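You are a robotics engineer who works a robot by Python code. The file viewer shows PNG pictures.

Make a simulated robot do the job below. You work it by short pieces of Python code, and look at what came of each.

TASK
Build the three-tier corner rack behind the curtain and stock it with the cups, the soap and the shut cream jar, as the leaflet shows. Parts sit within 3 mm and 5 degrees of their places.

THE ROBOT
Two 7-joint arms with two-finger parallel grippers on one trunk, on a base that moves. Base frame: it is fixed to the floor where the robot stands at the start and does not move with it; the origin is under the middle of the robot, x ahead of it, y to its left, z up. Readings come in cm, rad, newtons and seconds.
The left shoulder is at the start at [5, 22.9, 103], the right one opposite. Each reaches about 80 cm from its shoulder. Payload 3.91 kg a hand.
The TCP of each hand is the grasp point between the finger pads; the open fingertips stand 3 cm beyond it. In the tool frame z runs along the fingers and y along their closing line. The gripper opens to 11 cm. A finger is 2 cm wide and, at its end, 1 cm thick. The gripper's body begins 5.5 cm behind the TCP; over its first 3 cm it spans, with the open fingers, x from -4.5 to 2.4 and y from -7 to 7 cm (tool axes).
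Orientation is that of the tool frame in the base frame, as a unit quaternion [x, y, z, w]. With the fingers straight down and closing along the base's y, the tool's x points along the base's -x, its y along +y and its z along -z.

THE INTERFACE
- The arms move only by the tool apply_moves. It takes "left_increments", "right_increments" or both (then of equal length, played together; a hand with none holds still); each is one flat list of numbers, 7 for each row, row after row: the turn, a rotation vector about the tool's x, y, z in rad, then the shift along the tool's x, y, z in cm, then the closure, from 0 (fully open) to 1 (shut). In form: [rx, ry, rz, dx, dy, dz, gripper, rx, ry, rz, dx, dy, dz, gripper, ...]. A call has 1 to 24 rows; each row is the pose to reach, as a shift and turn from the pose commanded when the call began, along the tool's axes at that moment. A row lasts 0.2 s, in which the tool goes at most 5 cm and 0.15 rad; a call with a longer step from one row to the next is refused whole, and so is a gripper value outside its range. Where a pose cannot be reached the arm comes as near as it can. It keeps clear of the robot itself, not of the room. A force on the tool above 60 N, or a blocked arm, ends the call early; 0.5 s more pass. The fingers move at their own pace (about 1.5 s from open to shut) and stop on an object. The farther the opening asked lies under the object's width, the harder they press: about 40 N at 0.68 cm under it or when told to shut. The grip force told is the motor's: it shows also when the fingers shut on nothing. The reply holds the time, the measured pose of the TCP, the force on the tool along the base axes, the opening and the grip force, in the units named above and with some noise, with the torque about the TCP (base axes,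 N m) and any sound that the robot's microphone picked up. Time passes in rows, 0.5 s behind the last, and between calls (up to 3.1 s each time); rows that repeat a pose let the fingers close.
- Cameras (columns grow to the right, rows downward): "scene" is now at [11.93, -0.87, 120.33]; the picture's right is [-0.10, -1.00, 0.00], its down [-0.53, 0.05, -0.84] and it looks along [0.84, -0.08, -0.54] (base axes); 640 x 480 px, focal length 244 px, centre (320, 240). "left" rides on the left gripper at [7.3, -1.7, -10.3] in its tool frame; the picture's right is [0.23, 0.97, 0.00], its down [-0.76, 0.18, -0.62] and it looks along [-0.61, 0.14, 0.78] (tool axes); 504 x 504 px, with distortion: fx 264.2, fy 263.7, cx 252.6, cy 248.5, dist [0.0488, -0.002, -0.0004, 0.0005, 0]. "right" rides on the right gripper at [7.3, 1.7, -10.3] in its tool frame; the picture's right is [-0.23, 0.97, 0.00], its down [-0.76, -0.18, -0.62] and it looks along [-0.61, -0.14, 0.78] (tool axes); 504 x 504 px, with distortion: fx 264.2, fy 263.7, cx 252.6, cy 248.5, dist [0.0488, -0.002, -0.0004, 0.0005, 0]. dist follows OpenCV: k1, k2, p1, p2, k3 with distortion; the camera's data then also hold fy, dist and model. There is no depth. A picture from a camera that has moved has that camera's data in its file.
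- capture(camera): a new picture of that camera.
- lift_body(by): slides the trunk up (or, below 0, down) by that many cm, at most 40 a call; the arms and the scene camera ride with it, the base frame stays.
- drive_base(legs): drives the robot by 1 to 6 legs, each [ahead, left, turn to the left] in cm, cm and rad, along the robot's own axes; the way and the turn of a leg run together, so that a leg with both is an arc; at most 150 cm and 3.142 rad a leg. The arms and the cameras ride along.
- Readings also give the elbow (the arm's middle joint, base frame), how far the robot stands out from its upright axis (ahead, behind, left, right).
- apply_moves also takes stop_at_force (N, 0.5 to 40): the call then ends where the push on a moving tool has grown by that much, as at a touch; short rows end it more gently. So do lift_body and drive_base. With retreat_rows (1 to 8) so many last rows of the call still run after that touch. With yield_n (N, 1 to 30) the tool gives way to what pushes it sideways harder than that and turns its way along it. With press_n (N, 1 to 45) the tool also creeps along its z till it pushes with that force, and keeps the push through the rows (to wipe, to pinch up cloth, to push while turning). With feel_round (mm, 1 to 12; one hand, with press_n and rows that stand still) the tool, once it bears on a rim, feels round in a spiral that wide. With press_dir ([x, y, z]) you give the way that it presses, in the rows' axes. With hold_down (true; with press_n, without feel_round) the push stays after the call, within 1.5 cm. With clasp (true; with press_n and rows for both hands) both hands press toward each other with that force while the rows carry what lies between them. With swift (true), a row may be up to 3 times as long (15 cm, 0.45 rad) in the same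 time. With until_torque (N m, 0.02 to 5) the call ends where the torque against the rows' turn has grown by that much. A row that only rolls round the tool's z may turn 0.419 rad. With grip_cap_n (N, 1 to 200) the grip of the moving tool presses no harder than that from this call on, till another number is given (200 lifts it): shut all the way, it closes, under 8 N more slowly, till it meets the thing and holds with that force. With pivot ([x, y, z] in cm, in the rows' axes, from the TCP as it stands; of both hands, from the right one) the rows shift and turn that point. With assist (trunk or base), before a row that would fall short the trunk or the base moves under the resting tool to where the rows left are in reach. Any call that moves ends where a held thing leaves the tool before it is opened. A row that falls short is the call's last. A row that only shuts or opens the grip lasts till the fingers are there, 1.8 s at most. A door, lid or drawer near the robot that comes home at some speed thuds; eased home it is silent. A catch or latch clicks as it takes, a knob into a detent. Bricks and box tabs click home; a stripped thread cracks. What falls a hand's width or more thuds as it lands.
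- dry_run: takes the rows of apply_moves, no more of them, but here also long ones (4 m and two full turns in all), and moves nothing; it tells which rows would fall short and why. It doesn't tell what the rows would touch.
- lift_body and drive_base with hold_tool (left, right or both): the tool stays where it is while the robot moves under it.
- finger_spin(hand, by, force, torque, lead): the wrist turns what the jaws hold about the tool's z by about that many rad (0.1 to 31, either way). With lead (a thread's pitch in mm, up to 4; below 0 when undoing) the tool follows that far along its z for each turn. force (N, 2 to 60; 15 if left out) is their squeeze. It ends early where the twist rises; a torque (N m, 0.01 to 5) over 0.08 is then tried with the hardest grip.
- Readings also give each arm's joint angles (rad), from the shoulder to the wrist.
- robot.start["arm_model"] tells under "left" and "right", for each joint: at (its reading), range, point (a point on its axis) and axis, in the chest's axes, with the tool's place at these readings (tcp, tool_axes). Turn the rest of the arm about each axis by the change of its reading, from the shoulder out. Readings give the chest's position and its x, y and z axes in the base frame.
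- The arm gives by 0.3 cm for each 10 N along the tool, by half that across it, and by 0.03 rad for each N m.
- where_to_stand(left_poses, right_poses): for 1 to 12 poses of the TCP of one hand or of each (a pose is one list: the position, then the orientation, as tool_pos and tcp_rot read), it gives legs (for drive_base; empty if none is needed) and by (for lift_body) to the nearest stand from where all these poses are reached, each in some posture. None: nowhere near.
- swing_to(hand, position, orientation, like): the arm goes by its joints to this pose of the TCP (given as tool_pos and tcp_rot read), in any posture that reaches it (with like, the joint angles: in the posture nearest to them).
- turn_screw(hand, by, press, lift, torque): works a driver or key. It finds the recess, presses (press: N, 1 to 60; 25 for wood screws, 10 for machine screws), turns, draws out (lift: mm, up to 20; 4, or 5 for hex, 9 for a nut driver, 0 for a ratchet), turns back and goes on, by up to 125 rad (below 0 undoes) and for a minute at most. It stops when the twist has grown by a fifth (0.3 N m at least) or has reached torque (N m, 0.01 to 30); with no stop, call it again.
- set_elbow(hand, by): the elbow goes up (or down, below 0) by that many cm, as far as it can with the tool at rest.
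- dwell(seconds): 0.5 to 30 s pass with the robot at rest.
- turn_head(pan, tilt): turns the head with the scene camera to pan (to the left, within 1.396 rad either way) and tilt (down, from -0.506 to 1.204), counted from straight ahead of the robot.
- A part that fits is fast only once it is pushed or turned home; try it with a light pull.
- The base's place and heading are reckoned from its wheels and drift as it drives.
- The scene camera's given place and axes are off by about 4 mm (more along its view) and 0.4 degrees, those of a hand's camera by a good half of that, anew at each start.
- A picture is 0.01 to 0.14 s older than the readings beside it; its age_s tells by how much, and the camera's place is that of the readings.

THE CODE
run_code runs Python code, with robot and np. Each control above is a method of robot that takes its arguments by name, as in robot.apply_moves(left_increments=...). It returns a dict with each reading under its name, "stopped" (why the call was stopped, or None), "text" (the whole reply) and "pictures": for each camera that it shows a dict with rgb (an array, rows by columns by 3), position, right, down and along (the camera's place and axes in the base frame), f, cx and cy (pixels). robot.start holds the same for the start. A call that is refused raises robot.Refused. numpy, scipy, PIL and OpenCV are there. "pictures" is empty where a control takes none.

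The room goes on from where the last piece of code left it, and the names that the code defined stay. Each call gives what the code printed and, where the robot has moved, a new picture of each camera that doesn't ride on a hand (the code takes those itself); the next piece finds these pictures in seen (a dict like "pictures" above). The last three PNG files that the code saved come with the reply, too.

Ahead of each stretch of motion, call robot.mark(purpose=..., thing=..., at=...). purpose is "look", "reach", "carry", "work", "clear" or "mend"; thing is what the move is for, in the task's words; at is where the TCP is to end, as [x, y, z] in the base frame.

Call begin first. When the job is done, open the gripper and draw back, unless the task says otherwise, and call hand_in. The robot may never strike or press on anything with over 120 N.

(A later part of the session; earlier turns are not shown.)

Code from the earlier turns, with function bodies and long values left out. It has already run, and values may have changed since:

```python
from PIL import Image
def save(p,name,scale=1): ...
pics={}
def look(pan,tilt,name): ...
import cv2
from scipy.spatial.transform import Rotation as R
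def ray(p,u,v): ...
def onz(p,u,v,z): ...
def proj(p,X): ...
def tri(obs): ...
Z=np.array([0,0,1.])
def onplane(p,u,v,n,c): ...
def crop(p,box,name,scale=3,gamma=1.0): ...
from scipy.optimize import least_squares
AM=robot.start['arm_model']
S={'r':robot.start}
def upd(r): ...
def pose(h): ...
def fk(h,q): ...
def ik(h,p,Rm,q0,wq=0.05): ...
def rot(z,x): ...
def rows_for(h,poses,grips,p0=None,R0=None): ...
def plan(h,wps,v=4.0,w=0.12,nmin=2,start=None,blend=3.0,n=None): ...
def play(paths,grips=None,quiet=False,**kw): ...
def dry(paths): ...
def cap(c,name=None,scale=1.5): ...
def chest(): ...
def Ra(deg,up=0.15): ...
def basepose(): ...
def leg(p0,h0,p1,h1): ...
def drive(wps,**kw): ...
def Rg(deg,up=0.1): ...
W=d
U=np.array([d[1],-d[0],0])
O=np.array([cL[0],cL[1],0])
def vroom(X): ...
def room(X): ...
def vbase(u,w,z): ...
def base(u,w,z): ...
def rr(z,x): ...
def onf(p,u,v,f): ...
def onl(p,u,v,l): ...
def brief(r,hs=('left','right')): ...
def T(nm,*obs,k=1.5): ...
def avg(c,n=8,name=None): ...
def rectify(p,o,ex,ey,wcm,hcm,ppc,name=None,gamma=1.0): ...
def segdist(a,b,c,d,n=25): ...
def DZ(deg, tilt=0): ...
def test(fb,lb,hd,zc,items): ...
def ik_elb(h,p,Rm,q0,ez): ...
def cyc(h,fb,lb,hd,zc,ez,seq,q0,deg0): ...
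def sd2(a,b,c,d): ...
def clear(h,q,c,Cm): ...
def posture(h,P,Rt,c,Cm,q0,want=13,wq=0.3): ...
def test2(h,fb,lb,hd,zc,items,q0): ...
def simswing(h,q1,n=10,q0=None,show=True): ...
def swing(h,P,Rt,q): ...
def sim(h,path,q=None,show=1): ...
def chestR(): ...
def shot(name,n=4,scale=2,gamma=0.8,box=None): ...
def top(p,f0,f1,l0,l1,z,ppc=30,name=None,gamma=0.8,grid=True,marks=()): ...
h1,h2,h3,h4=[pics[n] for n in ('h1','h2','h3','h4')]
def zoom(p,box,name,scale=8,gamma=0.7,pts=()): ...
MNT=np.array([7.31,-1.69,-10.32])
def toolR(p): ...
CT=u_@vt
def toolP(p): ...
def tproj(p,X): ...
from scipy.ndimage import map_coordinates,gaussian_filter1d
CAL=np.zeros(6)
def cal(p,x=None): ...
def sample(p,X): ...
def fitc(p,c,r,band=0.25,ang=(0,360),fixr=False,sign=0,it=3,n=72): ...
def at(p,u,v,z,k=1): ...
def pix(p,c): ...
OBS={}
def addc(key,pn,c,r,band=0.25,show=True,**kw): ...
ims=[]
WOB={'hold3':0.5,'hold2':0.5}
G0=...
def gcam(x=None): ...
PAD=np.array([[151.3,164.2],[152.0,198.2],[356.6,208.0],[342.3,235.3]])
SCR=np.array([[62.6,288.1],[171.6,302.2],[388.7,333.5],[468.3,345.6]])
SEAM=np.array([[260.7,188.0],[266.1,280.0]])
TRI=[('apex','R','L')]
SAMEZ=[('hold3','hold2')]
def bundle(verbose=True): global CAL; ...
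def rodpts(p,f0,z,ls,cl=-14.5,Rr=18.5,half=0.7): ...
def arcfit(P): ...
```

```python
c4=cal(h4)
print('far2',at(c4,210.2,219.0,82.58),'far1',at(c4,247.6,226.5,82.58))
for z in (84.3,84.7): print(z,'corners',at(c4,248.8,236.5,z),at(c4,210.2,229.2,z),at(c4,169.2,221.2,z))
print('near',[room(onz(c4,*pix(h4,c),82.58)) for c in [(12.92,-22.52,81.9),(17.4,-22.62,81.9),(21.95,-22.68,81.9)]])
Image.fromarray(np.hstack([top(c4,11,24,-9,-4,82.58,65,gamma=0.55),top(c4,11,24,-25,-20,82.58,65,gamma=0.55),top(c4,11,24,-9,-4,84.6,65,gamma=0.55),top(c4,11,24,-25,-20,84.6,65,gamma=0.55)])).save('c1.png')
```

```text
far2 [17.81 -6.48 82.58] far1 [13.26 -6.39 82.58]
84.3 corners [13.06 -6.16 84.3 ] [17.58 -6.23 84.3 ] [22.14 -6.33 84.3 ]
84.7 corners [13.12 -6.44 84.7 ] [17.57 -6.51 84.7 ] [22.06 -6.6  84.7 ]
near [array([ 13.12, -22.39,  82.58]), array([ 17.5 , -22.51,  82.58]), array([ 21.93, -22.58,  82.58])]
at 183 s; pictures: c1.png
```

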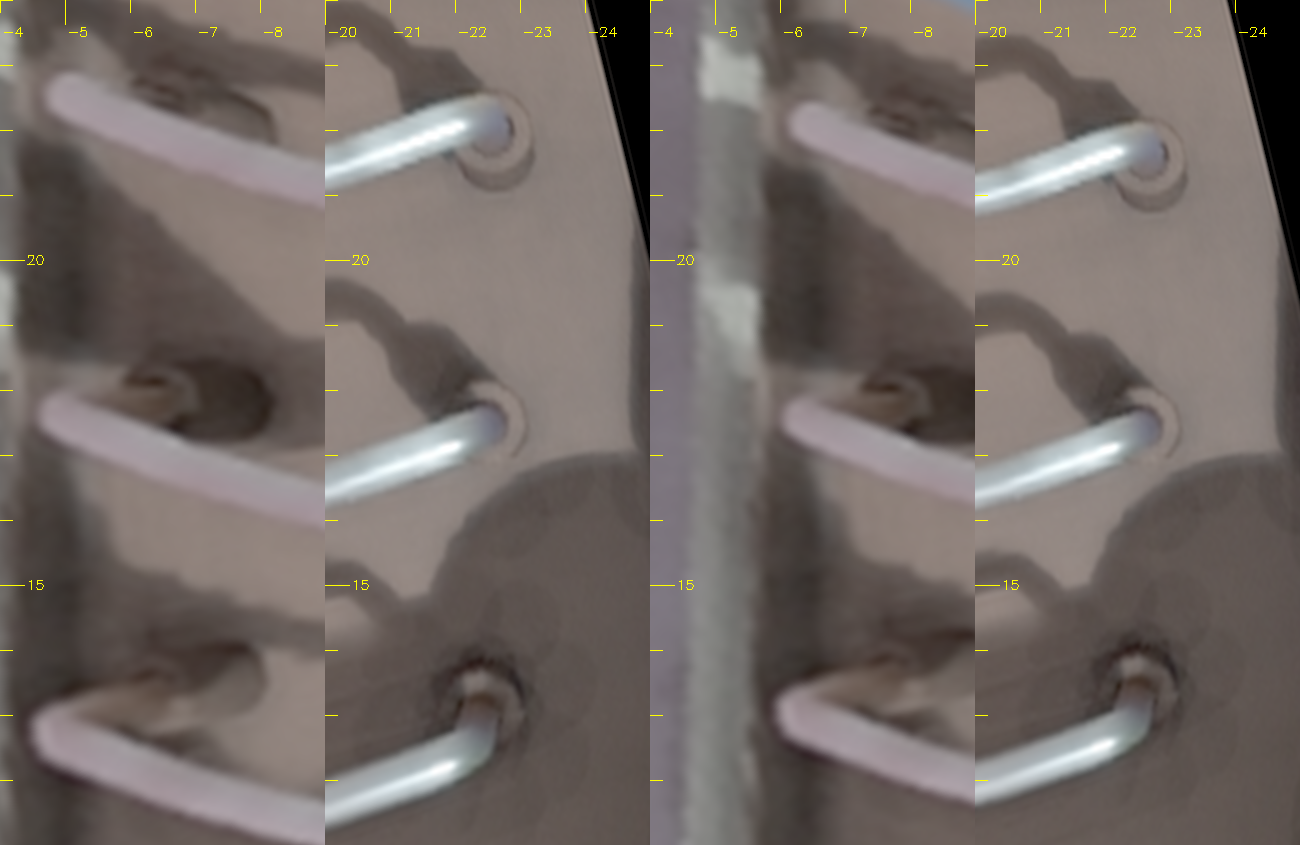

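```python
_pose0=pose
def pose(h):
    if h=='left':
        if S.get('pp_t') is not S['r']:
            p=robot.capture(camera='left')['pictures']['left'];S['pp']=(toolP(p),toolR(p));S['pp_t']=S['r']
        return S['pp']
    return _pose0(h)
def where():
    P,Rt=pose('left');x=vroom(Rt.apply([1,0,0]));z=vroom(Rt.apply([0,0,1]))
    print('TCP',room(P),'deg %.2f'%(np.degrees(np.arctan2(x[1],x[0]))%360),'tilt mrad',z[:2]*1000)
def shot(name,n=4,scale=2.5,gamma=0.8,box=None,show=True):
    p=avg('left',n,name);p['tcp']=_pose0('left');p['w']=S['r']['left_gripper_width']
    if show: crop(p,box or (0,0,504,300),name+'.png',scale,gamma)
    return cal(p)
def cl(wd): return float(np.clip(1-wd/11,0,1))
def go(wps,width=None,v=4.0,w=0.12,blend=3.0,check=False,hold=0,ramp=False,**kw):
    path=plan('left',[(base(*p),(DZ(d) if np.isscalar(d) else d)) for p,d in wps],v=v,w=w,blend=blend)
    if check: sim('left',path,show=0)
    path=path+[path[-1]]*hold
    g={} if width is None else {'left':cl(width)}
    r=play({'left':path},g,**kw);where();return r
RR=19.5
def railgrasp(near,far,off=0.8):
    near=np.array(near);far=np.array(far);e=(near-far)/np.linalg.norm(near-far);n=np.array([-e[1],e[0]])
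    if n[0]<0:n=-n
    c=(near+far)/2+n*np.sqrt(RR**2-8.15**2);d=off/RR
    g=c+RR*(-n*np.cos(d)+e*np.sin(d));t=e*np.cos(d)+n*np.sin(d)
    return g,np.degrees(np.arctan2(t[1],t[0]))%360
g,dg=railgrasp((13.12,-22.42),(13.32,-6.2));print(g,dg)
robot.mark(purpose="reach", thing="rail", at=list(base(g[0],g[1],86.4)))
r=go([((g[0],g[1],90.5),dg)],width=3.2,check=True)
p=shot('h5')
```

```text
[ 11.44 -15.09] 271.6441487826501
3 tcp [ 11.44 -15.09  90.5 ] elb [-13.96 -29.41 116.84] q [ 1.79  2.57 -1.89  1.31 -1.7   1.33 -1.99] e0.00 leaf 30.5
least leaf 30.5
t=184.5 stopped=None
 left: room [ 11.44 -15.28  90.65] F [-0.06 -0.13 -0.2 ] w 3.24 gf 0.0 elbow [-14.21 -29.4  117.56] q [ 1.77  2.56 -1.9   1.32 -1.69  1.31 -1.97]
TCP [ 11.48 -15.39  90.53] deg 271.46 tilt mrad [0.92 8.93]
at 185 s; pictures: scene, h5.png
```

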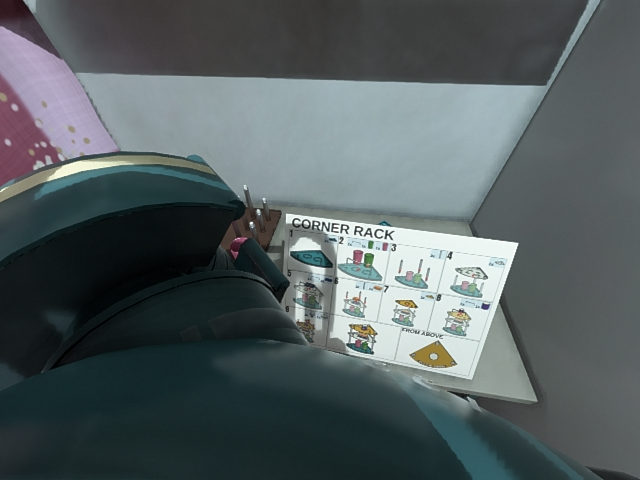

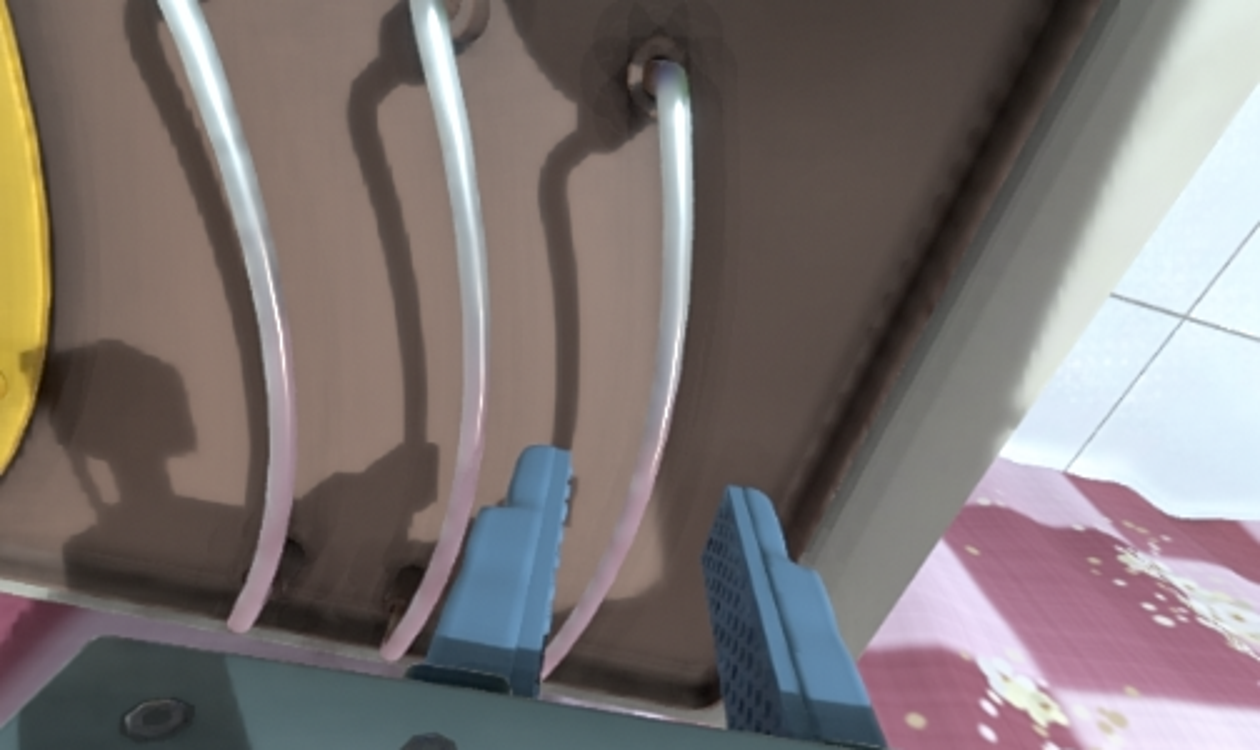

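```python
h5=pics['h5']
OBS['cor2']={'h4':np.array([210.2,229.2]),'h5':np.array([156.3,261.2])}
OBS['cor3']={'h4':np.array([169.2,221.2]),'h5':np.array([95.6,249.6])}
WOB.update(cor2=0.4,cor3=0.4)
c5=cal(h5);c4=cal(h4)
for z in (84.3,84.6,84.9):
  for f0 in (11.25,15.7,20.2):
    a_=arcfit(rodpts(c4,f0,z,np.arange(-21,-9.4,0.5),Rr=19.5))[0];b_=arcfit(rodpts(c5,f0,z,np.arange(-21,-9.4,0.5),Rr=19.5))[0]
    print(z,f0,'h4 %.2f %.2f %.2f'%(a_[0]-a_[2],a_[1],a_[2]),'h5 %.2f %.2f %.2f'%(b_[0]-b_[2],b_[1],b_[2]))
for k in ('cor2','cor3'):
    X,e=tri([(cal(pics[n]),*uv) for n,uv in OBS[k].items()]);print(k,room(X),e)
Image.fromarray(np.hstack([top(c5,11,15,-24.4,-20.4,82.58,110,gamma=0.5),top(c5,11,15,-24.4,-20.4,84.6,110,gamma=0.5),top(c4,11,15,-24.4,-20.4,82.58,110,gamma=0.5)])).save('c1.png')
```

```text
84.3 11.25 h4 11.15 -14.56 19.72 h5 11.32 -13.73 24.84
84.3 15.7 h4 15.74 -14.50 20.32 h5 15.78 -14.17 25.36
84.3 20.2 h4 20.34 -14.63 20.06 h5 20.11 -14.84 13.73
84.6 11.25 h4 11.21 -14.68 19.31 h5 11.37 -14.12 22.85
84.6 15.7 h4 15.75 -14.62 20.11 h5 15.74 -14.33 24.95
84.6 20.2 h4 20.29 -14.75 19.87 h5 20.05 -14.97 14.71
84.9 11.25 h4 11.28 -14.71 19.78 h5 11.40 -14.27 22.29
84.9 15.7 h4 15.77 -14.71 20.08 h5 15.70 -14.48 24.56
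84.9 20.2 h4 20.26 -14.84 20.03 h5 19.99 -15.05 15.54
cor2 [17.6  -6.24 84.29] [0.03, 0.03]
cor3 [22.13 -6.5  84.48] [0.05, 0.05]
at 185 s; pictures: c1.png
```

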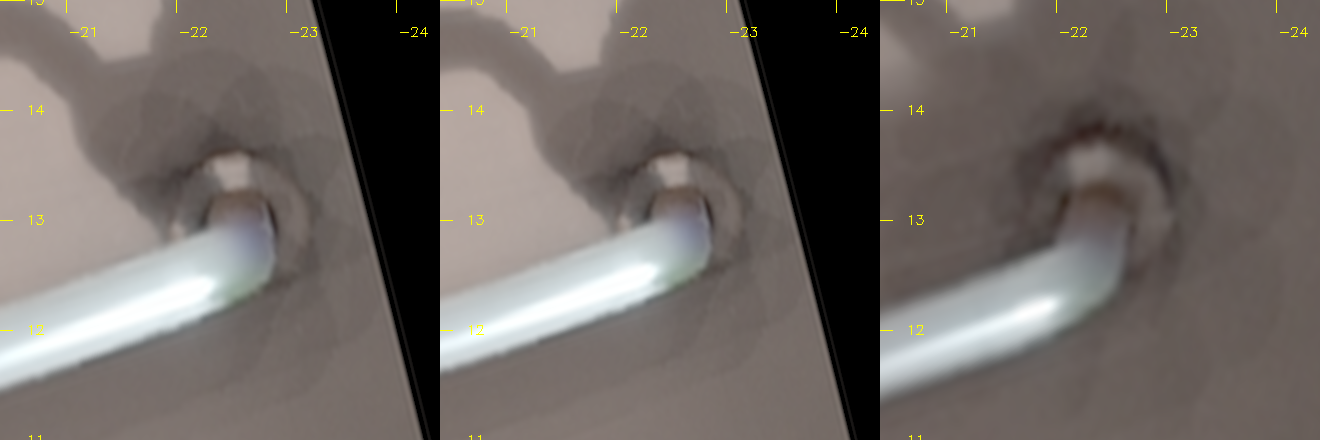

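```python
np.set_printoptions(precision=3,suppress=True,linewidth=170)
print(room(h5['position']),h5['sd'],vroom(toolR(h5).apply([0,0,1])))
for i in range(3):
    r=upd(robot.dwell(seconds=0.5));p=robot.capture(camera='left')['pictures']['left']
    a=np.asarray(p['rgb'],np.float32).mean(2)[:240];b=np.asarray(h5['rgb'],np.float32).mean(2)[:240]
    sh=cv2.phaseCorrelate(b[10:170,60:400].copy(),a[10:170,60:400].copy())[0]
    print(r['time_s'],room(p['position']),vroom(toolR(p).apply([0,0,1])),room(toolP(p)),room(r['left_tool_pos']),np.array(r['left_joint angles']),room(r['chest position']),np.round(sh,2))
np.set_printoptions(precision=2,suppress=True,linewidth=170)
```

```text
[ 13.341 -22.751 100.79 ] [0. 0. 0.] [ 0.001  0.009 -1.   ]
185.0 [ 13.369 -22.774 100.83 ] [ 0.001  0.009 -1.   ] [ 11.507 -15.415  90.575] [ 11.461 -15.29   90.7  ] [ 1.772  2.562 -1.902  1.318 -1.689  1.312 -1.974] [-29.025 -72.556 123.04 ] [0.58 0.14]
185.5 [ 13.366 -22.764 100.84 ] [ 0.001  0.009 -1.   ] [ 11.502 -15.407  90.584] [ 11.461 -15.29   90.7  ] [ 1.772  2.562 -1.902  1.318 -1.689  1.312 -1.974] [-29.034 -72.559 123.04 ] [0.38 0.09]
186.0 [ 13.366 -22.764 100.84 ] [ 0.001  0.009 -1.   ] [ 11.501 -15.406  90.584] [ 11.461 -15.29   90.7  ] [ 1.772  2.562 -1.902  1.318 -1.689  1.312 -1.974] [-29.034 -72.559 123.04 ] [0.56 0.11]
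at 186 s; pictures: scene
```

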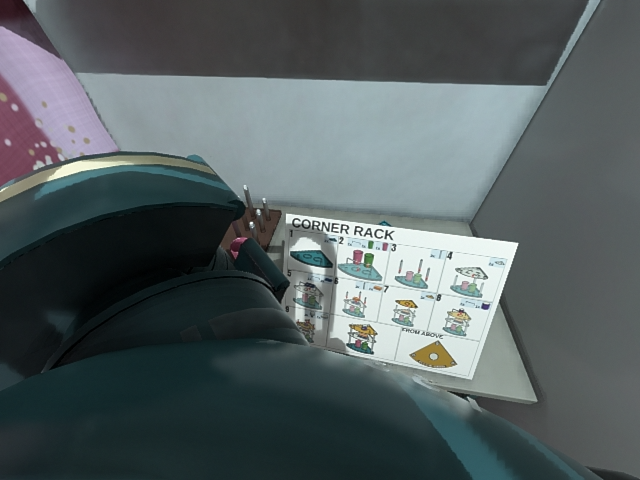

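```python
def cal(p,x=None,a=None):
    x=CAL if x is None else x;a=ALPHA if a is None else a
    q=dict(p);Rt=toolR(p);d=Rt*R.from_rotvec(x[3:])*Rt.inv()
    off=a*(p['tcp'][0]-toolP(p)) if 'tcp' in p else 0
    q['position']=p['position']+Rt.apply(x[:3])+off+p.get('shift',0)
    for k in ('right','down','along'): q[k]=d.apply(p[k])
    q['P']=toolP(p)+off+p.get('shift',0);q['R']=Rt
    return q
ALPHA=0.5
def pose(h):
    if h=='left':
        if S.get('pp_t') is not S['r']:
            p=robot.capture(camera='left')['pictures']['left'];S['pp']=((1-ALPHA)*toolP(p)+ALPHA*_pose0(h)[0],toolR(p));S['pp_t']=S['r']
        return S['pp']
    return _pose0(h)
S['pp_t']=None
g,dg=railgrasp((13.0,-22.48),(13.2,-6.25));print(g,dg)
r=go([((g[0],g[1],86.3),dg)],v=2.5)
p=shot('h6',show=False)
print(arcfit(rodpts(p,11.2,84.45,np.arange(-21,-16.4,0.3),Rr=19.5)),rodpts(p,11.2,84.45,[-16.5,-18,-20],Rr=19.5))
save(p,'c1.png',2)
```

```text
[ 11.32 -15.14] 271.64458401109744
t=187.7 stopped=None
 left: room [ 11.31 -14.98  86.32] F [-0.53  0.67 -0.5 ] w 3.24 gf 0.1 elbow [-12.08 -29.31 117.46] q [ 1.77  2.5  -2.07  1.22 -1.59  1.16 -2.01]
TCP [ 11.31 -14.96  86.3 ] deg 272.00 tilt mrad [3.05 0.25]
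(array([ 31.59, -14.48,  20.42]), np.float64(0.005226735650678549)) [[ 11.27 -16.5    0.66]
 [ 11.48 -18.     0.64]
 [ 11.93 -20.     0.64]]
at 188 s; pictures: scene, c1.png
```

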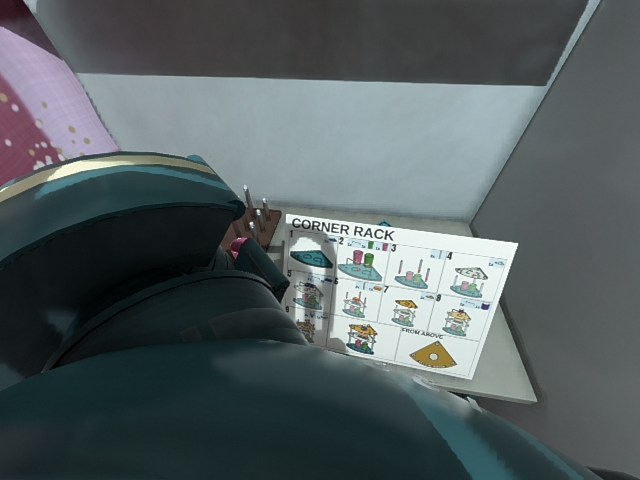

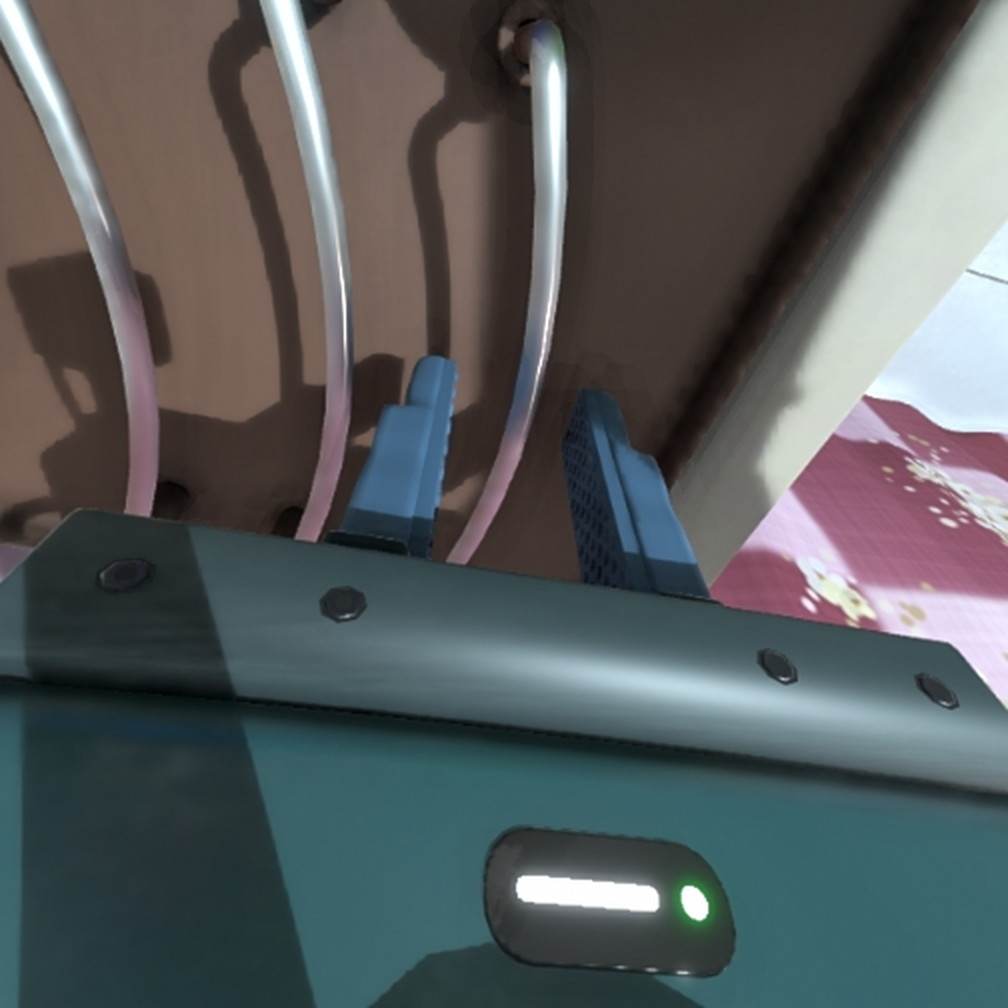

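```python
def rel(d=(0,0,0),yaw=0,n=1,width=None,quiet=False,hold=0,**kw):
    """shift in room axes and yaw in degrees from the commanded pose"""
    P,Rt=pose('left');tgt=[(P+vbase(*d)*(i+1)/n,R.from_euler('z',np.radians(yaw)*(i+1)/n)*Rt) for i in range(n)]
    r=play({'left':tgt+[tgt[-1]]*hold},{} if width is None else {'left':cl(width)},quiet=quiet,**kw);where();return r
r=rel(yaw=-0.7,width=0,hold=2)
p=shot('h7',show=False);print(vroom(r['left_ft_torque']))
robot.mark(purpose="carry", thing="rail", at=list(base(25.1,-86.3,87.2)))
r=rel((0,0,4),n=4,stop_at_force=15)
p2=shot('h8',show=False)
Image.fromarray(np.hstack([zoom(q,(220,0,320,220),None,5,0.6) for q in (p,p2)])).save('c1.png')
```

```text
t=189.1 stopped=None
 left: room [ 11.36 -14.98  86.33] F [-1.43  1.54  1.2 ] w 0.45 gf 39.9 elbow [-12.11 -28.92 118.09] q [ 1.75  2.49 -2.09  1.22 -1.57  1.14 -2.02]
TCP [ 11.39 -14.95  86.3 ] deg 271.18 tilt mrad [0.86 1.19]
[-0.02  0.09 -0.05]
t=191.7 stopped=None
 left: room [ 11.37 -14.8   90.19] F [-0.68  0.83 -0.1 ] w 0.45 gf 40.0 elbow [-11.44 -28.62 122.41] q [ 1.56  2.47 -2.06  1.28 -1.41  1.1  -2.02]
TCP [ 11.43 -14.81  90.16] deg 271.19 tilt mrad [ 2.6  -0.41]
at 192 s; pictures: scene, c1.png
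```

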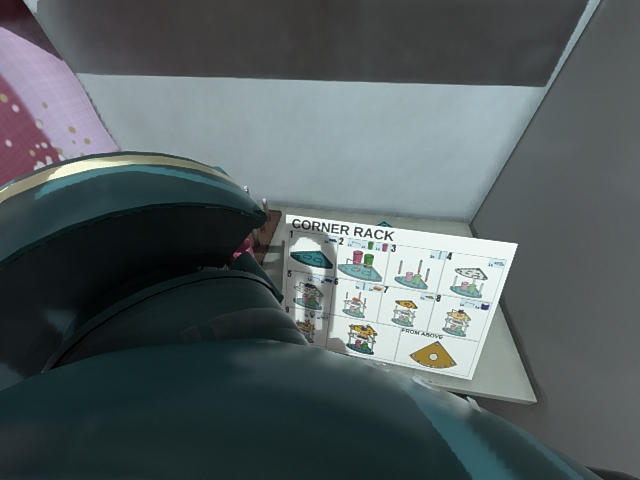

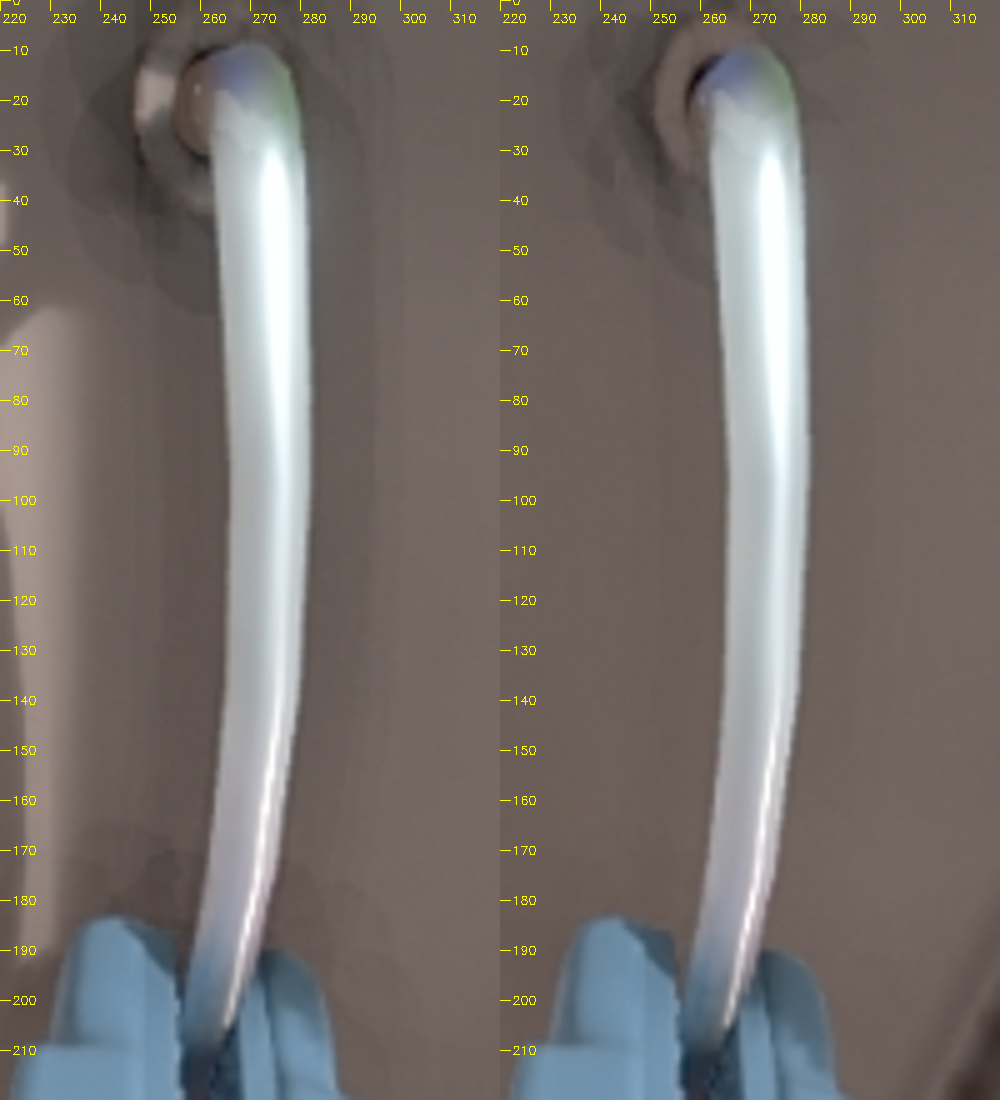

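```python
def intool(p,X): return p['R'].inv().apply(base(*X)-p['P'])
def tpix(u,v,z):
    c=gcam();o,d=ray(c,u,v);return o+d*(z-o[2])/d[2]
c7=cal(pics['h7']);c8=cal(pics['h8'])
print('holders',intool(c7,(13.0,-22.48,82.58)),intool(c7,(13.2,-6.25,82.58)))
print('corner',tpix(270,19,1.85),'leg',tpix(265.5,20,5.8),tpix(264,22,3.7))
def railinhand(p,z=1.85,xs=np.arange(1.6,6.6,0.25)):
    c=gcam();c['rgb']=p['rgb'];out=[]
    for x in xs:
        ys=-x*x/39+np.linspace(-0.7,0.7,141);X=np.c_[np.full(141,x),ys,np.full(141,z)]
        v=np.mean([sample(c,X+[d,0,0]) for d in (-0.05,0,0.05)],0);g=np.linalg.norm(gaussian_filter1d(v,2,axis=0,order=1,mode='nearest'),axis=1)
        best=max(((g[i]+g[j],i,j) for i in range(10,70) for j in range(i+57,i+68) if j<135))
        out.append((x,(ys[best[1]]+ys[best[2]])/2,ys[best[2]]-ys[best[1]]))
    P=np.array(out);s=least_squares(lambda x:np.linalg.norm(P[:,:2]-x,axis=1)-RR,[0,-RR],loss='soft_l1',f_scale=0.02)
    return s.x,np.abs(s.fun).mean(),np.median(P[:,2])
print(railinhand(pics['h7']),railinhand(pics['h8']))
Image.fromarray(np.hstack([zoom(q,(240,0,290,50),None,13,0.5) for q in (pics['h7'],pics['h8'])])).save('c1.png')
PT=bundle()
c2=cal(h2)
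for k,c in (('railR',(26.8,-93.9,83.4)),('railL',(27.15,-77.55,83.4))): print(k,fitc(c2,c,0.75,0.2),fitc(c2,c,0.34,0.1))
```

```text
holders [ 7.57 -1.46  3.72] [-8.65 -1.99  3.74]
corner [ 7.59 -1.35  1.85] leg [ 7.66 -1.36  5.8 ] [ 7.52 -1.47  3.7 ]
(array([  0.13, -19.35]), np.float64(0.004540393837487322), np.float64(0.6499999999999999)) (array([  0.14, -19.37]), np.float64(0.011806197976248888), np.float64(0.6499999999999999))
CAL t [-0.17 -0.21 -0.02] r mrad [-3.83  0.16  3.95] sd [0.08 0.02 0.12] [1.08 1.59 1.59]
grip [ 0.99  5.72  3.01  2.36 -6.56  2.59  4.71  2.98 -4.01] max res 0.40
apex [ 42.68 -86.05  82.89] [-0.05 -0.05 -0.01  0.05]
R [ 30.41 -97.84  82.89] [-0.05 -0.1   0.    0.03]
L [ 30.89 -73.78  82.89] [-0.03  0.06  0.04 -0.02]
hold3 [ 21.9  -22.58  82.56] [ 0.09 -0.05 -0.05  0.  ]
hold2 [ 17.45 -22.51  82.56] [-0.09  0.04  0.05  0.  ]
cor2 [17.54 -6.42 84.57] [-0.02 -0.03  0.02  0.02]
cor3 [22.03 -6.65 84.73] [-0.07 -0.13  0.04  0.09]
[-0.01  0.    0.   -0.   -0.  ]
railR (array([ 26.93, -93.95,  83.4 ]), np.float64(0.7442277698920192), 0.007229026647279877) (array([ 26.85, -93.89,  83.4 ]), np.float64(0.3974794261362826), 0.010036729715044601)
railL (array([ 27.12, -77.59,  83.4 ]), np.float64(0.6526573115274557), 0.02238698735117967) (array([ 27.26, -77.54,  83.4 ]), np.float64(0.333025585866835), 0.005487794853369074)
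at 192 s; pictures: c1.png
```

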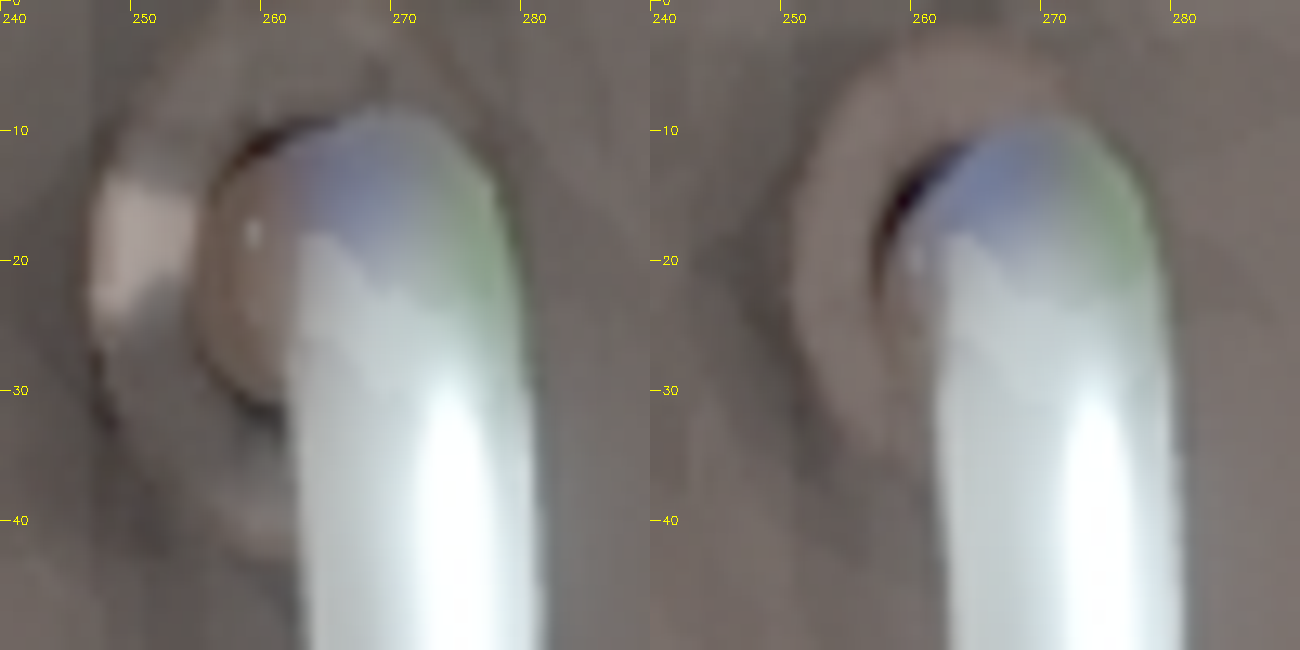

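```python
def fitpose(toolpts,worldpts):
    """level hand pose (f,l,deg) that puts tool xy points on room fl points"""
    A=np.array(toolpts,float)*[1,-1];B=np.array(worldpts,float)[:,:2]
    a=A-A.mean(0);b=B-B.mean(0);ang=np.arctan2((a[:,0]*b[:,1]-a[:,1]*b[:,0]).sum(),(a*b).sum())
    Rm=np.array([[np.cos(ang),-np.sin(ang)],[np.sin(ang),np.cos(ang)]]);t=B.mean(0)-Rm@A.mean(0)
    return t,np.degrees(ang)%360,np.abs(A@Rm.T+t-B).max()
LEG=[(7.55,-1.47),(-8.67,-1.99)]
t,dg,e=fitpose(LEG,[(26.93,-93.9),(27.24,-77.58)]);print(t,dg,e)
print('foot',at(c2,930,0,80,2.5),at(c2,1260,140,80,2.5),at(c2,1112,22,80,2.5))
c1=cal(h1);print('leaf top',[room(onz(c1,u/2,v/2,108)) for u,v in [(350,427),(1008,118)]])
wps=[((15,-21,100),271),((27,-48,104),271),((28,-76,103),271),((t[0]+0.5,t[1],95),dg)]
path=plan('left',[(base(*p),DZ(d)) for p,d in wps],blend=8)
q=sim('left',path,show=3)
sim('left',plan('left',[(base(t[0],t[1],87),DZ(dg))],start=path[-1]),q=q,show=0);
```

```text
[ 25.36 -86.32] 270.74801906793243 0.04729683155311193
foot [ 20.34 -76.35  80.  ] [ 21.34 -62.51  80.  ] [ 19.61 -70.03  80.  ]
leaf top [array([  13.79, -102.68,  108.  ]), array([ 16.89, -66.27, 108.  ])]
0 tcp [ 12.01 -15.82  91.76] elb [-12.02 -28.72 123.5 ] q [ 1.52  2.48 -2.01  1.33 -1.41  1.12 -1.97] e0.00 leaf 30.7
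3 tcp [ 15.78 -22.86  99.7 ] elb [-11.96 -29.17 128.47] q [ 1.33  2.49 -1.76  1.62 -1.38  1.23 -1.71] e0.00 leaf 30.7
6 tcp [ 20.48 -33.32 101.83] elb [ -7.95 -29.38 129.8 ] q [ 1.25  2.38 -1.61  1.84 -1.41  1.26 -1.35] e0.00 leaf 30.1
9 tcp [ 25.11 -44.13 103.35] elb [ -0.84 -30.45 128.98] q [ 1.2   2.15 -1.43  1.93 -1.44  1.34 -1.  ] e0.00 leaf 23.0
12 tcp [ 27.27 -55.57 103.73] elb [  7.02 -33.62 126.28] q [ 1.19  1.86 -1.29  1.97 -1.51  1.45 -0.66] e0.00 leaf 18.4
15 tcp [ 27.69 -67.44 103.31] elb [ 14.69 -40.33 122.44] q [ 1.22  1.5  -1.24  1.93 -1.6   1.57 -0.36] e0.00 leaf 15.7
18 tcp [ 27.38 -78.5  100.76] elb [ 19.47 -49.5  119.14] q [ 1.24  1.15 -1.27  1.77 -1.7   1.6  -0.18] e0.00 leaf 12.4
21 tcp [ 25.86 -86.32  95.  ] elb [ 20.47 -56.81 115.95] q [ 1.19  0.9  -1.33  1.6  -1.8   1.52 -0.1 ] e0.00 leaf 8.7
least leaf 8.7
3 tcp [ 25.36 -86.32  87.  ] elb [ 19.65 -57.63 112.92] q [ 1.07  0.84 -1.39  1.51 -1.89  1.36 -0.12] e0.00 leaf 5.2
least leaf 5.2
at 192 s; pictures: none, as the robot has not moved
```

```python
def CC(): return np.array(S['r']['chest position']),chestR()
def qfor(p,d,ez,q0=None):
    c,Cm=CC();Rt=DZ(d) if np.isscalar(d) else d
    q0=np.array([1.8,0.9,-2.0,1.5,-1.4,1.3,-1.0]) if q0 is None else np.array(q0)
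    lo,hi=np.array(AM['left']['range']).T;pp=Cm.T@(base(*p)-c);Rm=Cm.T@Rt.as_matrix()
    def f(q):
        a,b,pts=fk('left',q)
        return np.r_[5*(a-pp),100*R.from_matrix(b.T@Rm).as_rotvec(),0.3*(pts[3][2]+c[2]-ez),10*np.maximum(0,lo+0.2-q),10*np.maximum(0,q-hi+0.2),0.1*(q-q0)]
    s=least_squares(f,np.clip(q0,lo+1e-3,hi-1e-3),bounds=(lo,hi));return s.x
up=plan('left',[(base(14,-22,104),DZ(271))])
q0=sim('left',up,show=0)
for ez in (128,131):
    q1=qfor((27,-85,104),270.7,ez);print(q1)
    simswing('left',q1,q0=q0,n=8)
    sim('left',plan('left',[(base(t[0],t[1],87),DZ(dg))],start=(base(27,-85,104),DZ(270.7))),q=q1,show=0);
```

```text
4 tcp [ 14. -22. 104.] elb [-13.29 -30.29 132.54] q [ 1.18  2.57 -1.69  1.64 -1.25  1.23 -1.78] e0.00 leaf 30.7
least leaf 30.7
[ 1.85  0.93 -1.97  1.64 -1.41  1.39 -0.13]
0.0 tcp [ 14. -22. 104.] z [-0. -0. -1.] elb [-13.29 -30.29 132.54] wr [ 13.99 -22.   123.  ] leaf 30.7
0.1 tcp [ 19.33 -28.88  99.55] z [-0.05 -0.09 -0.99] elb [ -7.66 -29.27 129.19] wr [ 20.35 -27.16 118.45] leaf 30.7
0.2 tcp [ 23.81 -36.81  96.65] z [-0.11 -0.15 -0.98] elb [ -1.83 -29.77 126.28] wr [ 25.85 -34.01 115.33] leaf 28.6
0.4 tcp [ 27.25 -45.35  95.25] z [-0.15 -0.17 -0.97] elb [  3.9  -31.72 124.11] wr [ 30.15 -42.1  113.74] leaf 22.9
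0.5 tcp [ 29.53 -54.11  95.22] z [-0.18 -0.16 -0.97] elb [  9.24 -34.98 122.88] wr [ 32.96 -50.98 113.64] leaf 18.3
0.6 tcp [ 30.59 -62.72  96.36] z [-0.18 -0.14 -0.97] elb [ 13.86 -39.32 122.69] wr [ 34.09 -60.13 114.85] leaf 15.6
0.8 tcp [ 30.47 -70.88  98.39] z [-0.16 -0.09 -0.98] elb [ 17.48 -44.47 123.55] wr [ 33.45 -69.12 117.07] leaf 15.2
0.9 tcp [ 29.23 -78.36 101.03] z [-0.1  -0.04 -0.99] elb [ 19.88 -50.13 125.38] wr [ 31.03 -77.51 119.93] leaf 16.8
1.0 tcp [ 27. -85. 104.] z [-0. -0. -1.] elb [ 20.87 -55.99 128.  ] wr [ 26.99 -85.   123.  ] leaf 18.8
5 tcp [ 25.36 -86.32  87.  ] elb [ 21.38 -60.65 121.14] q [ 1.52  0.79 -2.06  1.51 -1.57  1.04 -0.06] e0.00 leaf 8.9
least leaf 8.9
[ 2.01  0.88 -2.2   1.64 -1.31  1.28 -0.15]
0.0 tcp [ 14. -22. 104.] z [-0. -0. -1.] elb [-13.29 -30.29 132.54] wr [ 13.99 -22.   123.  ] leaf 30.7
0.1 tcp [ 19.25 -29.48  98.68] z [-0.05 -0.12 -0.99] elb [ -7.56 -29.18 128.71] wr [ 20.28 -27.25 117.52] leaf 30.7
0.2 tcp [ 23.6  -38.06  95.33] z [-0.11 -0.19 -0.97] elb [ -1.55 -29.77 125.53] wr [ 25.77 -34.4  113.84] leaf 27.9
0.4 tcp [ 26.85 -47.15  93.85] z [-0.17 -0.23 -0.96] elb [  4.38 -31.94 123.34] wr [ 30.04 -42.85 112.08] leaf 21.8
0.5 tcp [ 28.9  -56.19  93.99] z [-0.2  -0.22 -0.95] elb [  9.86 -35.48 122.4 ] wr [ 32.78 -51.99 112.11] leaf 17.1
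0.6 tcp [ 29.78 -64.75  95.43] z [-0.21 -0.19 -0.96] elb [ 14.5  -40.08 122.8 ] wr [ 33.82 -61.22 113.66] leaf 14.7
0.8 tcp [ 29.62 -72.51  97.8 ] z [-0.18 -0.13 -0.97] elb [ 17.96 -45.41 124.51] wr [ 33.11 -70.05 116.31] leaf 15.1
0.9 tcp [ 28.62 -79.28 100.75] z [-0.11 -0.06 -0.99] elb [ 19.96 -51.09 127.34] wr [ 30.76 -78.06 119.59] leaf 17.6
1.0 tcp [ 27. -85. 104.] z [-0.  0. -1.] elb [ 20.33 -56.79 131.  ] wr [ 26.99 -85.   123.  ] leaf 19.0
5 tcp [ 25.36 -86.32  87.  ] elb [ 21.34 -62.36 123.71] q [ 1.65  0.73 -2.27  1.51 -1.45  0.93 -0.07] e0.00 leaf 9.2
least leaf 9.2
at 192 s; pictures: none, as the robot has not moved
```

```python
r=go([((15,-21,100),271),((26.5,-48,104),271),((27,-80,103),270.7)],blend=8,check=True)
def elbow(z):
    e=S['r']['left_elbow'][2]
    r=upd(robot.set_elbow(hand='left',by=float(z-e)));brief(r,['left']);return r
if S['r']['left_elbow'][2]<127: elbow(130)
p=shot('h9')
```

```text
19 tcp [ 27. -80. 103.] elb [ 19.96 -50.88 119.47] q [ 1.29  1.11 -1.25  1.76 -1.68  1.66 -0.16] e0.00 leaf 13.1
least leaf 13.1
t=196.1 stopped=None
 left: room [ 26.98 -79.69 103.24] F [ 0.32 -0.   -0.1 ] w 0.45 gf 40.2 elbow [ 19.67 -50.79 117.94] q [ 1.17  1.09 -1.09  1.77 -1.72  1.72 -0.16]
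TCP [ 27.05 -79.64 103.23] deg 270.68 tilt mrad [ 3.78 -5.68]
t=198.2 stopped=None
 left: room [ 26.97 -79.67 103.19] F [ 0.   0.  -1.4] w 0.45 gf 39.3 elbow [ 20.   -51.46 129.52] q [ 2.04  1.06 -2.21  1.78 -1.39  1.3  -0.17]
at 198 s; pictures: scene, h9.png
```

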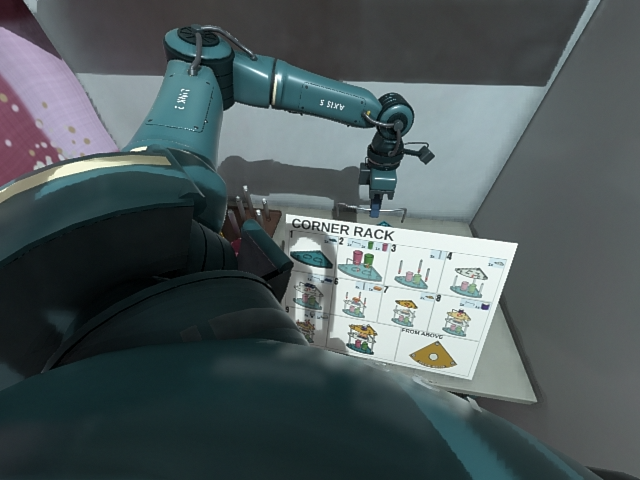

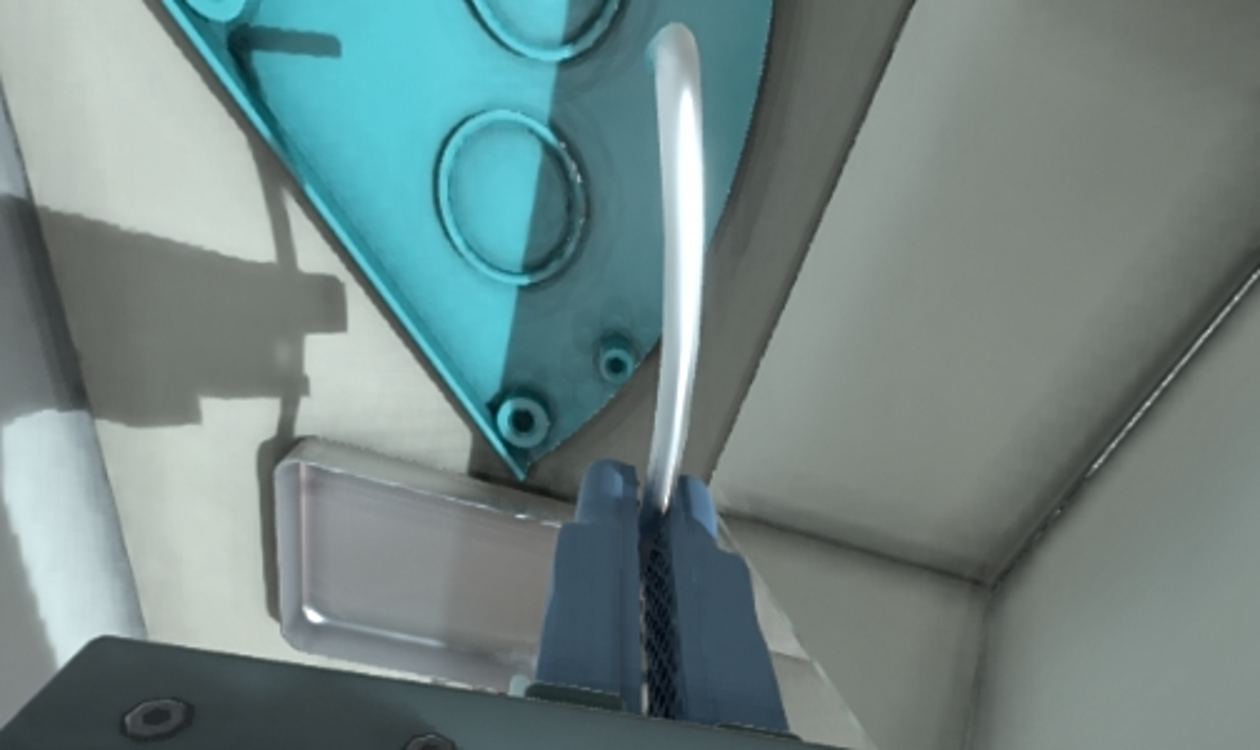

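```python
def mk(p,c,z=None):
    return c
for pn in ('h2','h9'):
    addc('L',pn,(30.87,-73.78,82.9),1.2,0.3)
c9=cal(pics['h9']);c2=cal(h2)
Image.fromarray(np.vstack([np.hstack([top(p,c[0]-1.5,c[0]+1.5,c[1]-1.5,c[1]+1.5,c[2],110,gamma=0.6,marks=[(c[0],c[1],0.75,0.33)]) for p in (c2,c9)]+[top(c2,25.4,28.4,-95.4,-92.4,83.6,110,gamma=0.6,marks=[(26.92,-93.88,0.75,0.33)])]) for c in [(27.22,-77.6,83.6)]])).save('c1.png')
r=go([((t[0],t[1],96),dg),((t[0],t[1],92.3),dg)],check=True)
p=shot('h10')
```

```text
L h2 [ 30.89 -73.78  82.9 ] r 1.20 e 0.007
L h9 [ 31.07 -73.68  82.9 ] r 1.20 e 0.008
4 tcp [ 25.36 -86.32  92.3 ] elb [ 21.35 -60.43 126.05] q [ 1.75  0.79 -2.22  1.59 -1.44  1.05 -0.06] e0.00 leaf 10.9
least leaf 10.9
t=199.7 stopped=None
 left: room [ 25.58 -86.66  92.36] F [ 0.22 -0.35 -0.6 ] w 0.45 gf 39.5 elbow [ 21.45 -60.27 124.73] q [ 1.71  0.8  -2.15  1.58 -1.47  1.1  -0.07]
TCP [ 25.55 -86.66  92.35] deg 270.71 tilt mrad [-0.76  4.96]
at 200 s; pictures: scene, c1.png, h10.png
```

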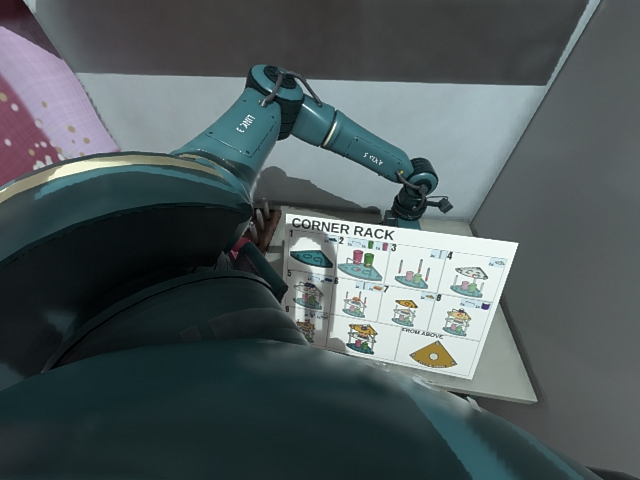

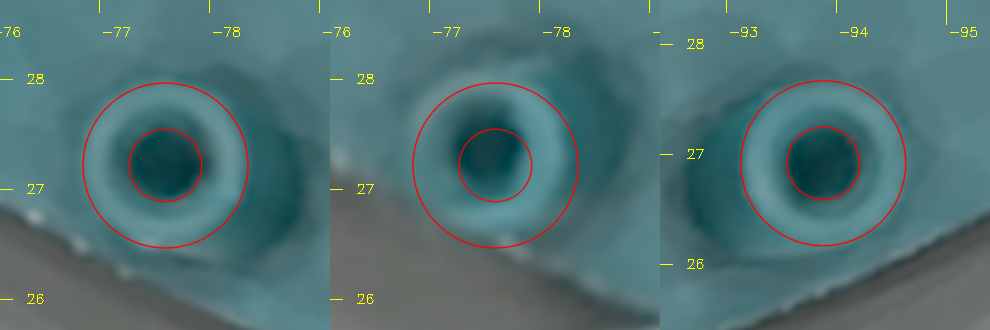

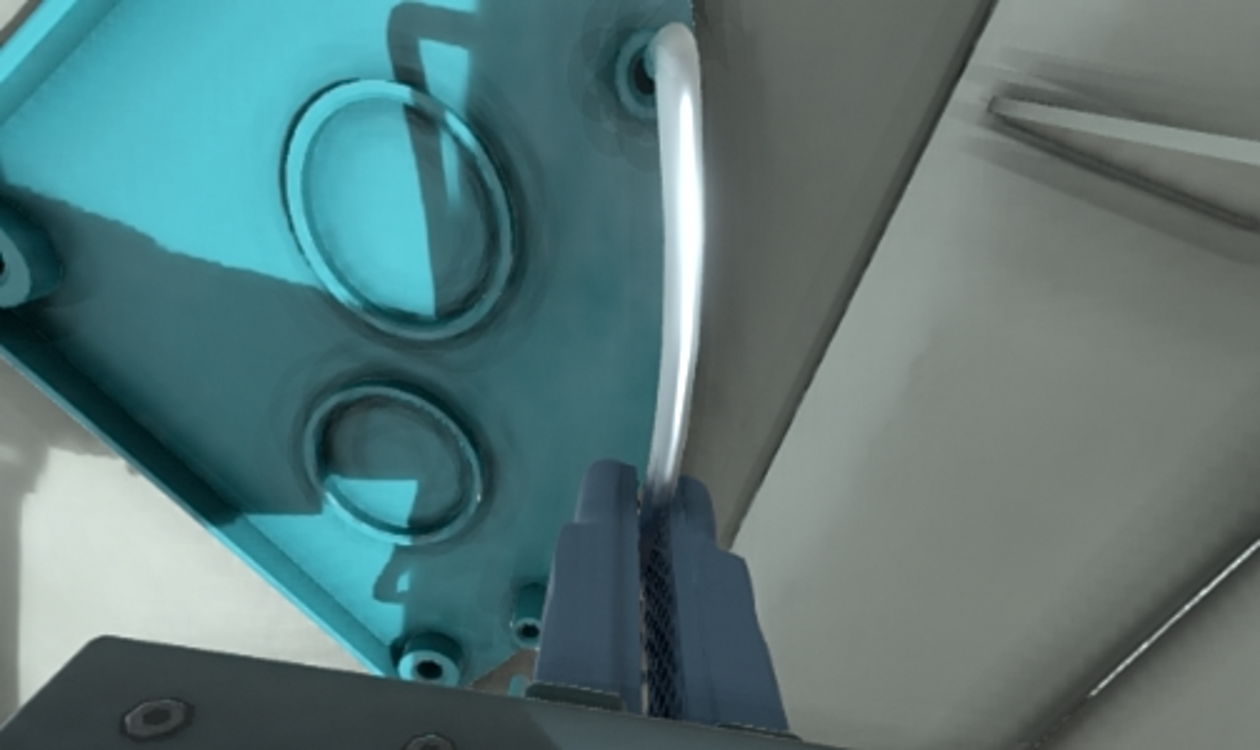

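```python
c10=cal(pics['h10'])
Image.fromarray(np.hstack([top(c10,c[0]-1.5,c[0]+1.5,c[1]-1.5,c[1]+1.5,c[2],130,gamma=0.6,marks=[(c[0],c[1],c[3],0.33)]) for c in [(31.0,-73.75,82.9,1.2),(27.3,-77.55,83.6,0.75),(27.0,-93.88,83.6,0.75)]])).save('c1.png')
for pn in ('h1','h2','h9','h10'):
    addc('ringL',pn,(32.5,-82.3,82.0),2.75,0.2)
    if pn!='h9': addc('ringR',pn,(32.4,-89.3,82.0),2.75,0.2)
print(fitc(c10,(27.0,-93.88,83.6),0.75,0.2,ang=(-70,80),fixr=True),fitc(c10,(27.3,-77.55,83.6),0.75,0.2,fixr=True))
Image.fromarray(np.hstack([top(p,29,36,-93,-78.5,82.0,45,marks=[(32.5,-82.3,2.75),(32.4,-89.3,2.75)]) for p in (c2,c10)])).save('c2.png')
```

```text
ringL h1 [ 32.57 -82.24  82.  ] r 2.65 e 0.016
ringR h1 [ 32.45 -89.38  82.  ] r 2.68 e 0.020
ringL h2 [ 32.45 -82.26  82.  ] r 2.66 e 0.020
ringR h2 [ 32.33 -89.4   82.  ] r 2.67 e 0.017
ringL h9 [ 32.54 -82.17  82.  ] r 2.71 e 0.014
ringL h10 [ 32.71 -82.22  82.  ] r 2.68 e 0.019
ringR h10 [ 32.48 -89.39  82.  ] r 2.70 e 0.020
(array([ 26.81, -93.83,  83.6 ]), 0.75, 0.02277939269270355) (array([ 27.19, -77.55,  83.6 ]), 0.75, 0.005599605778609641)
at 200 s; pictures: c1.png, c2.png
```

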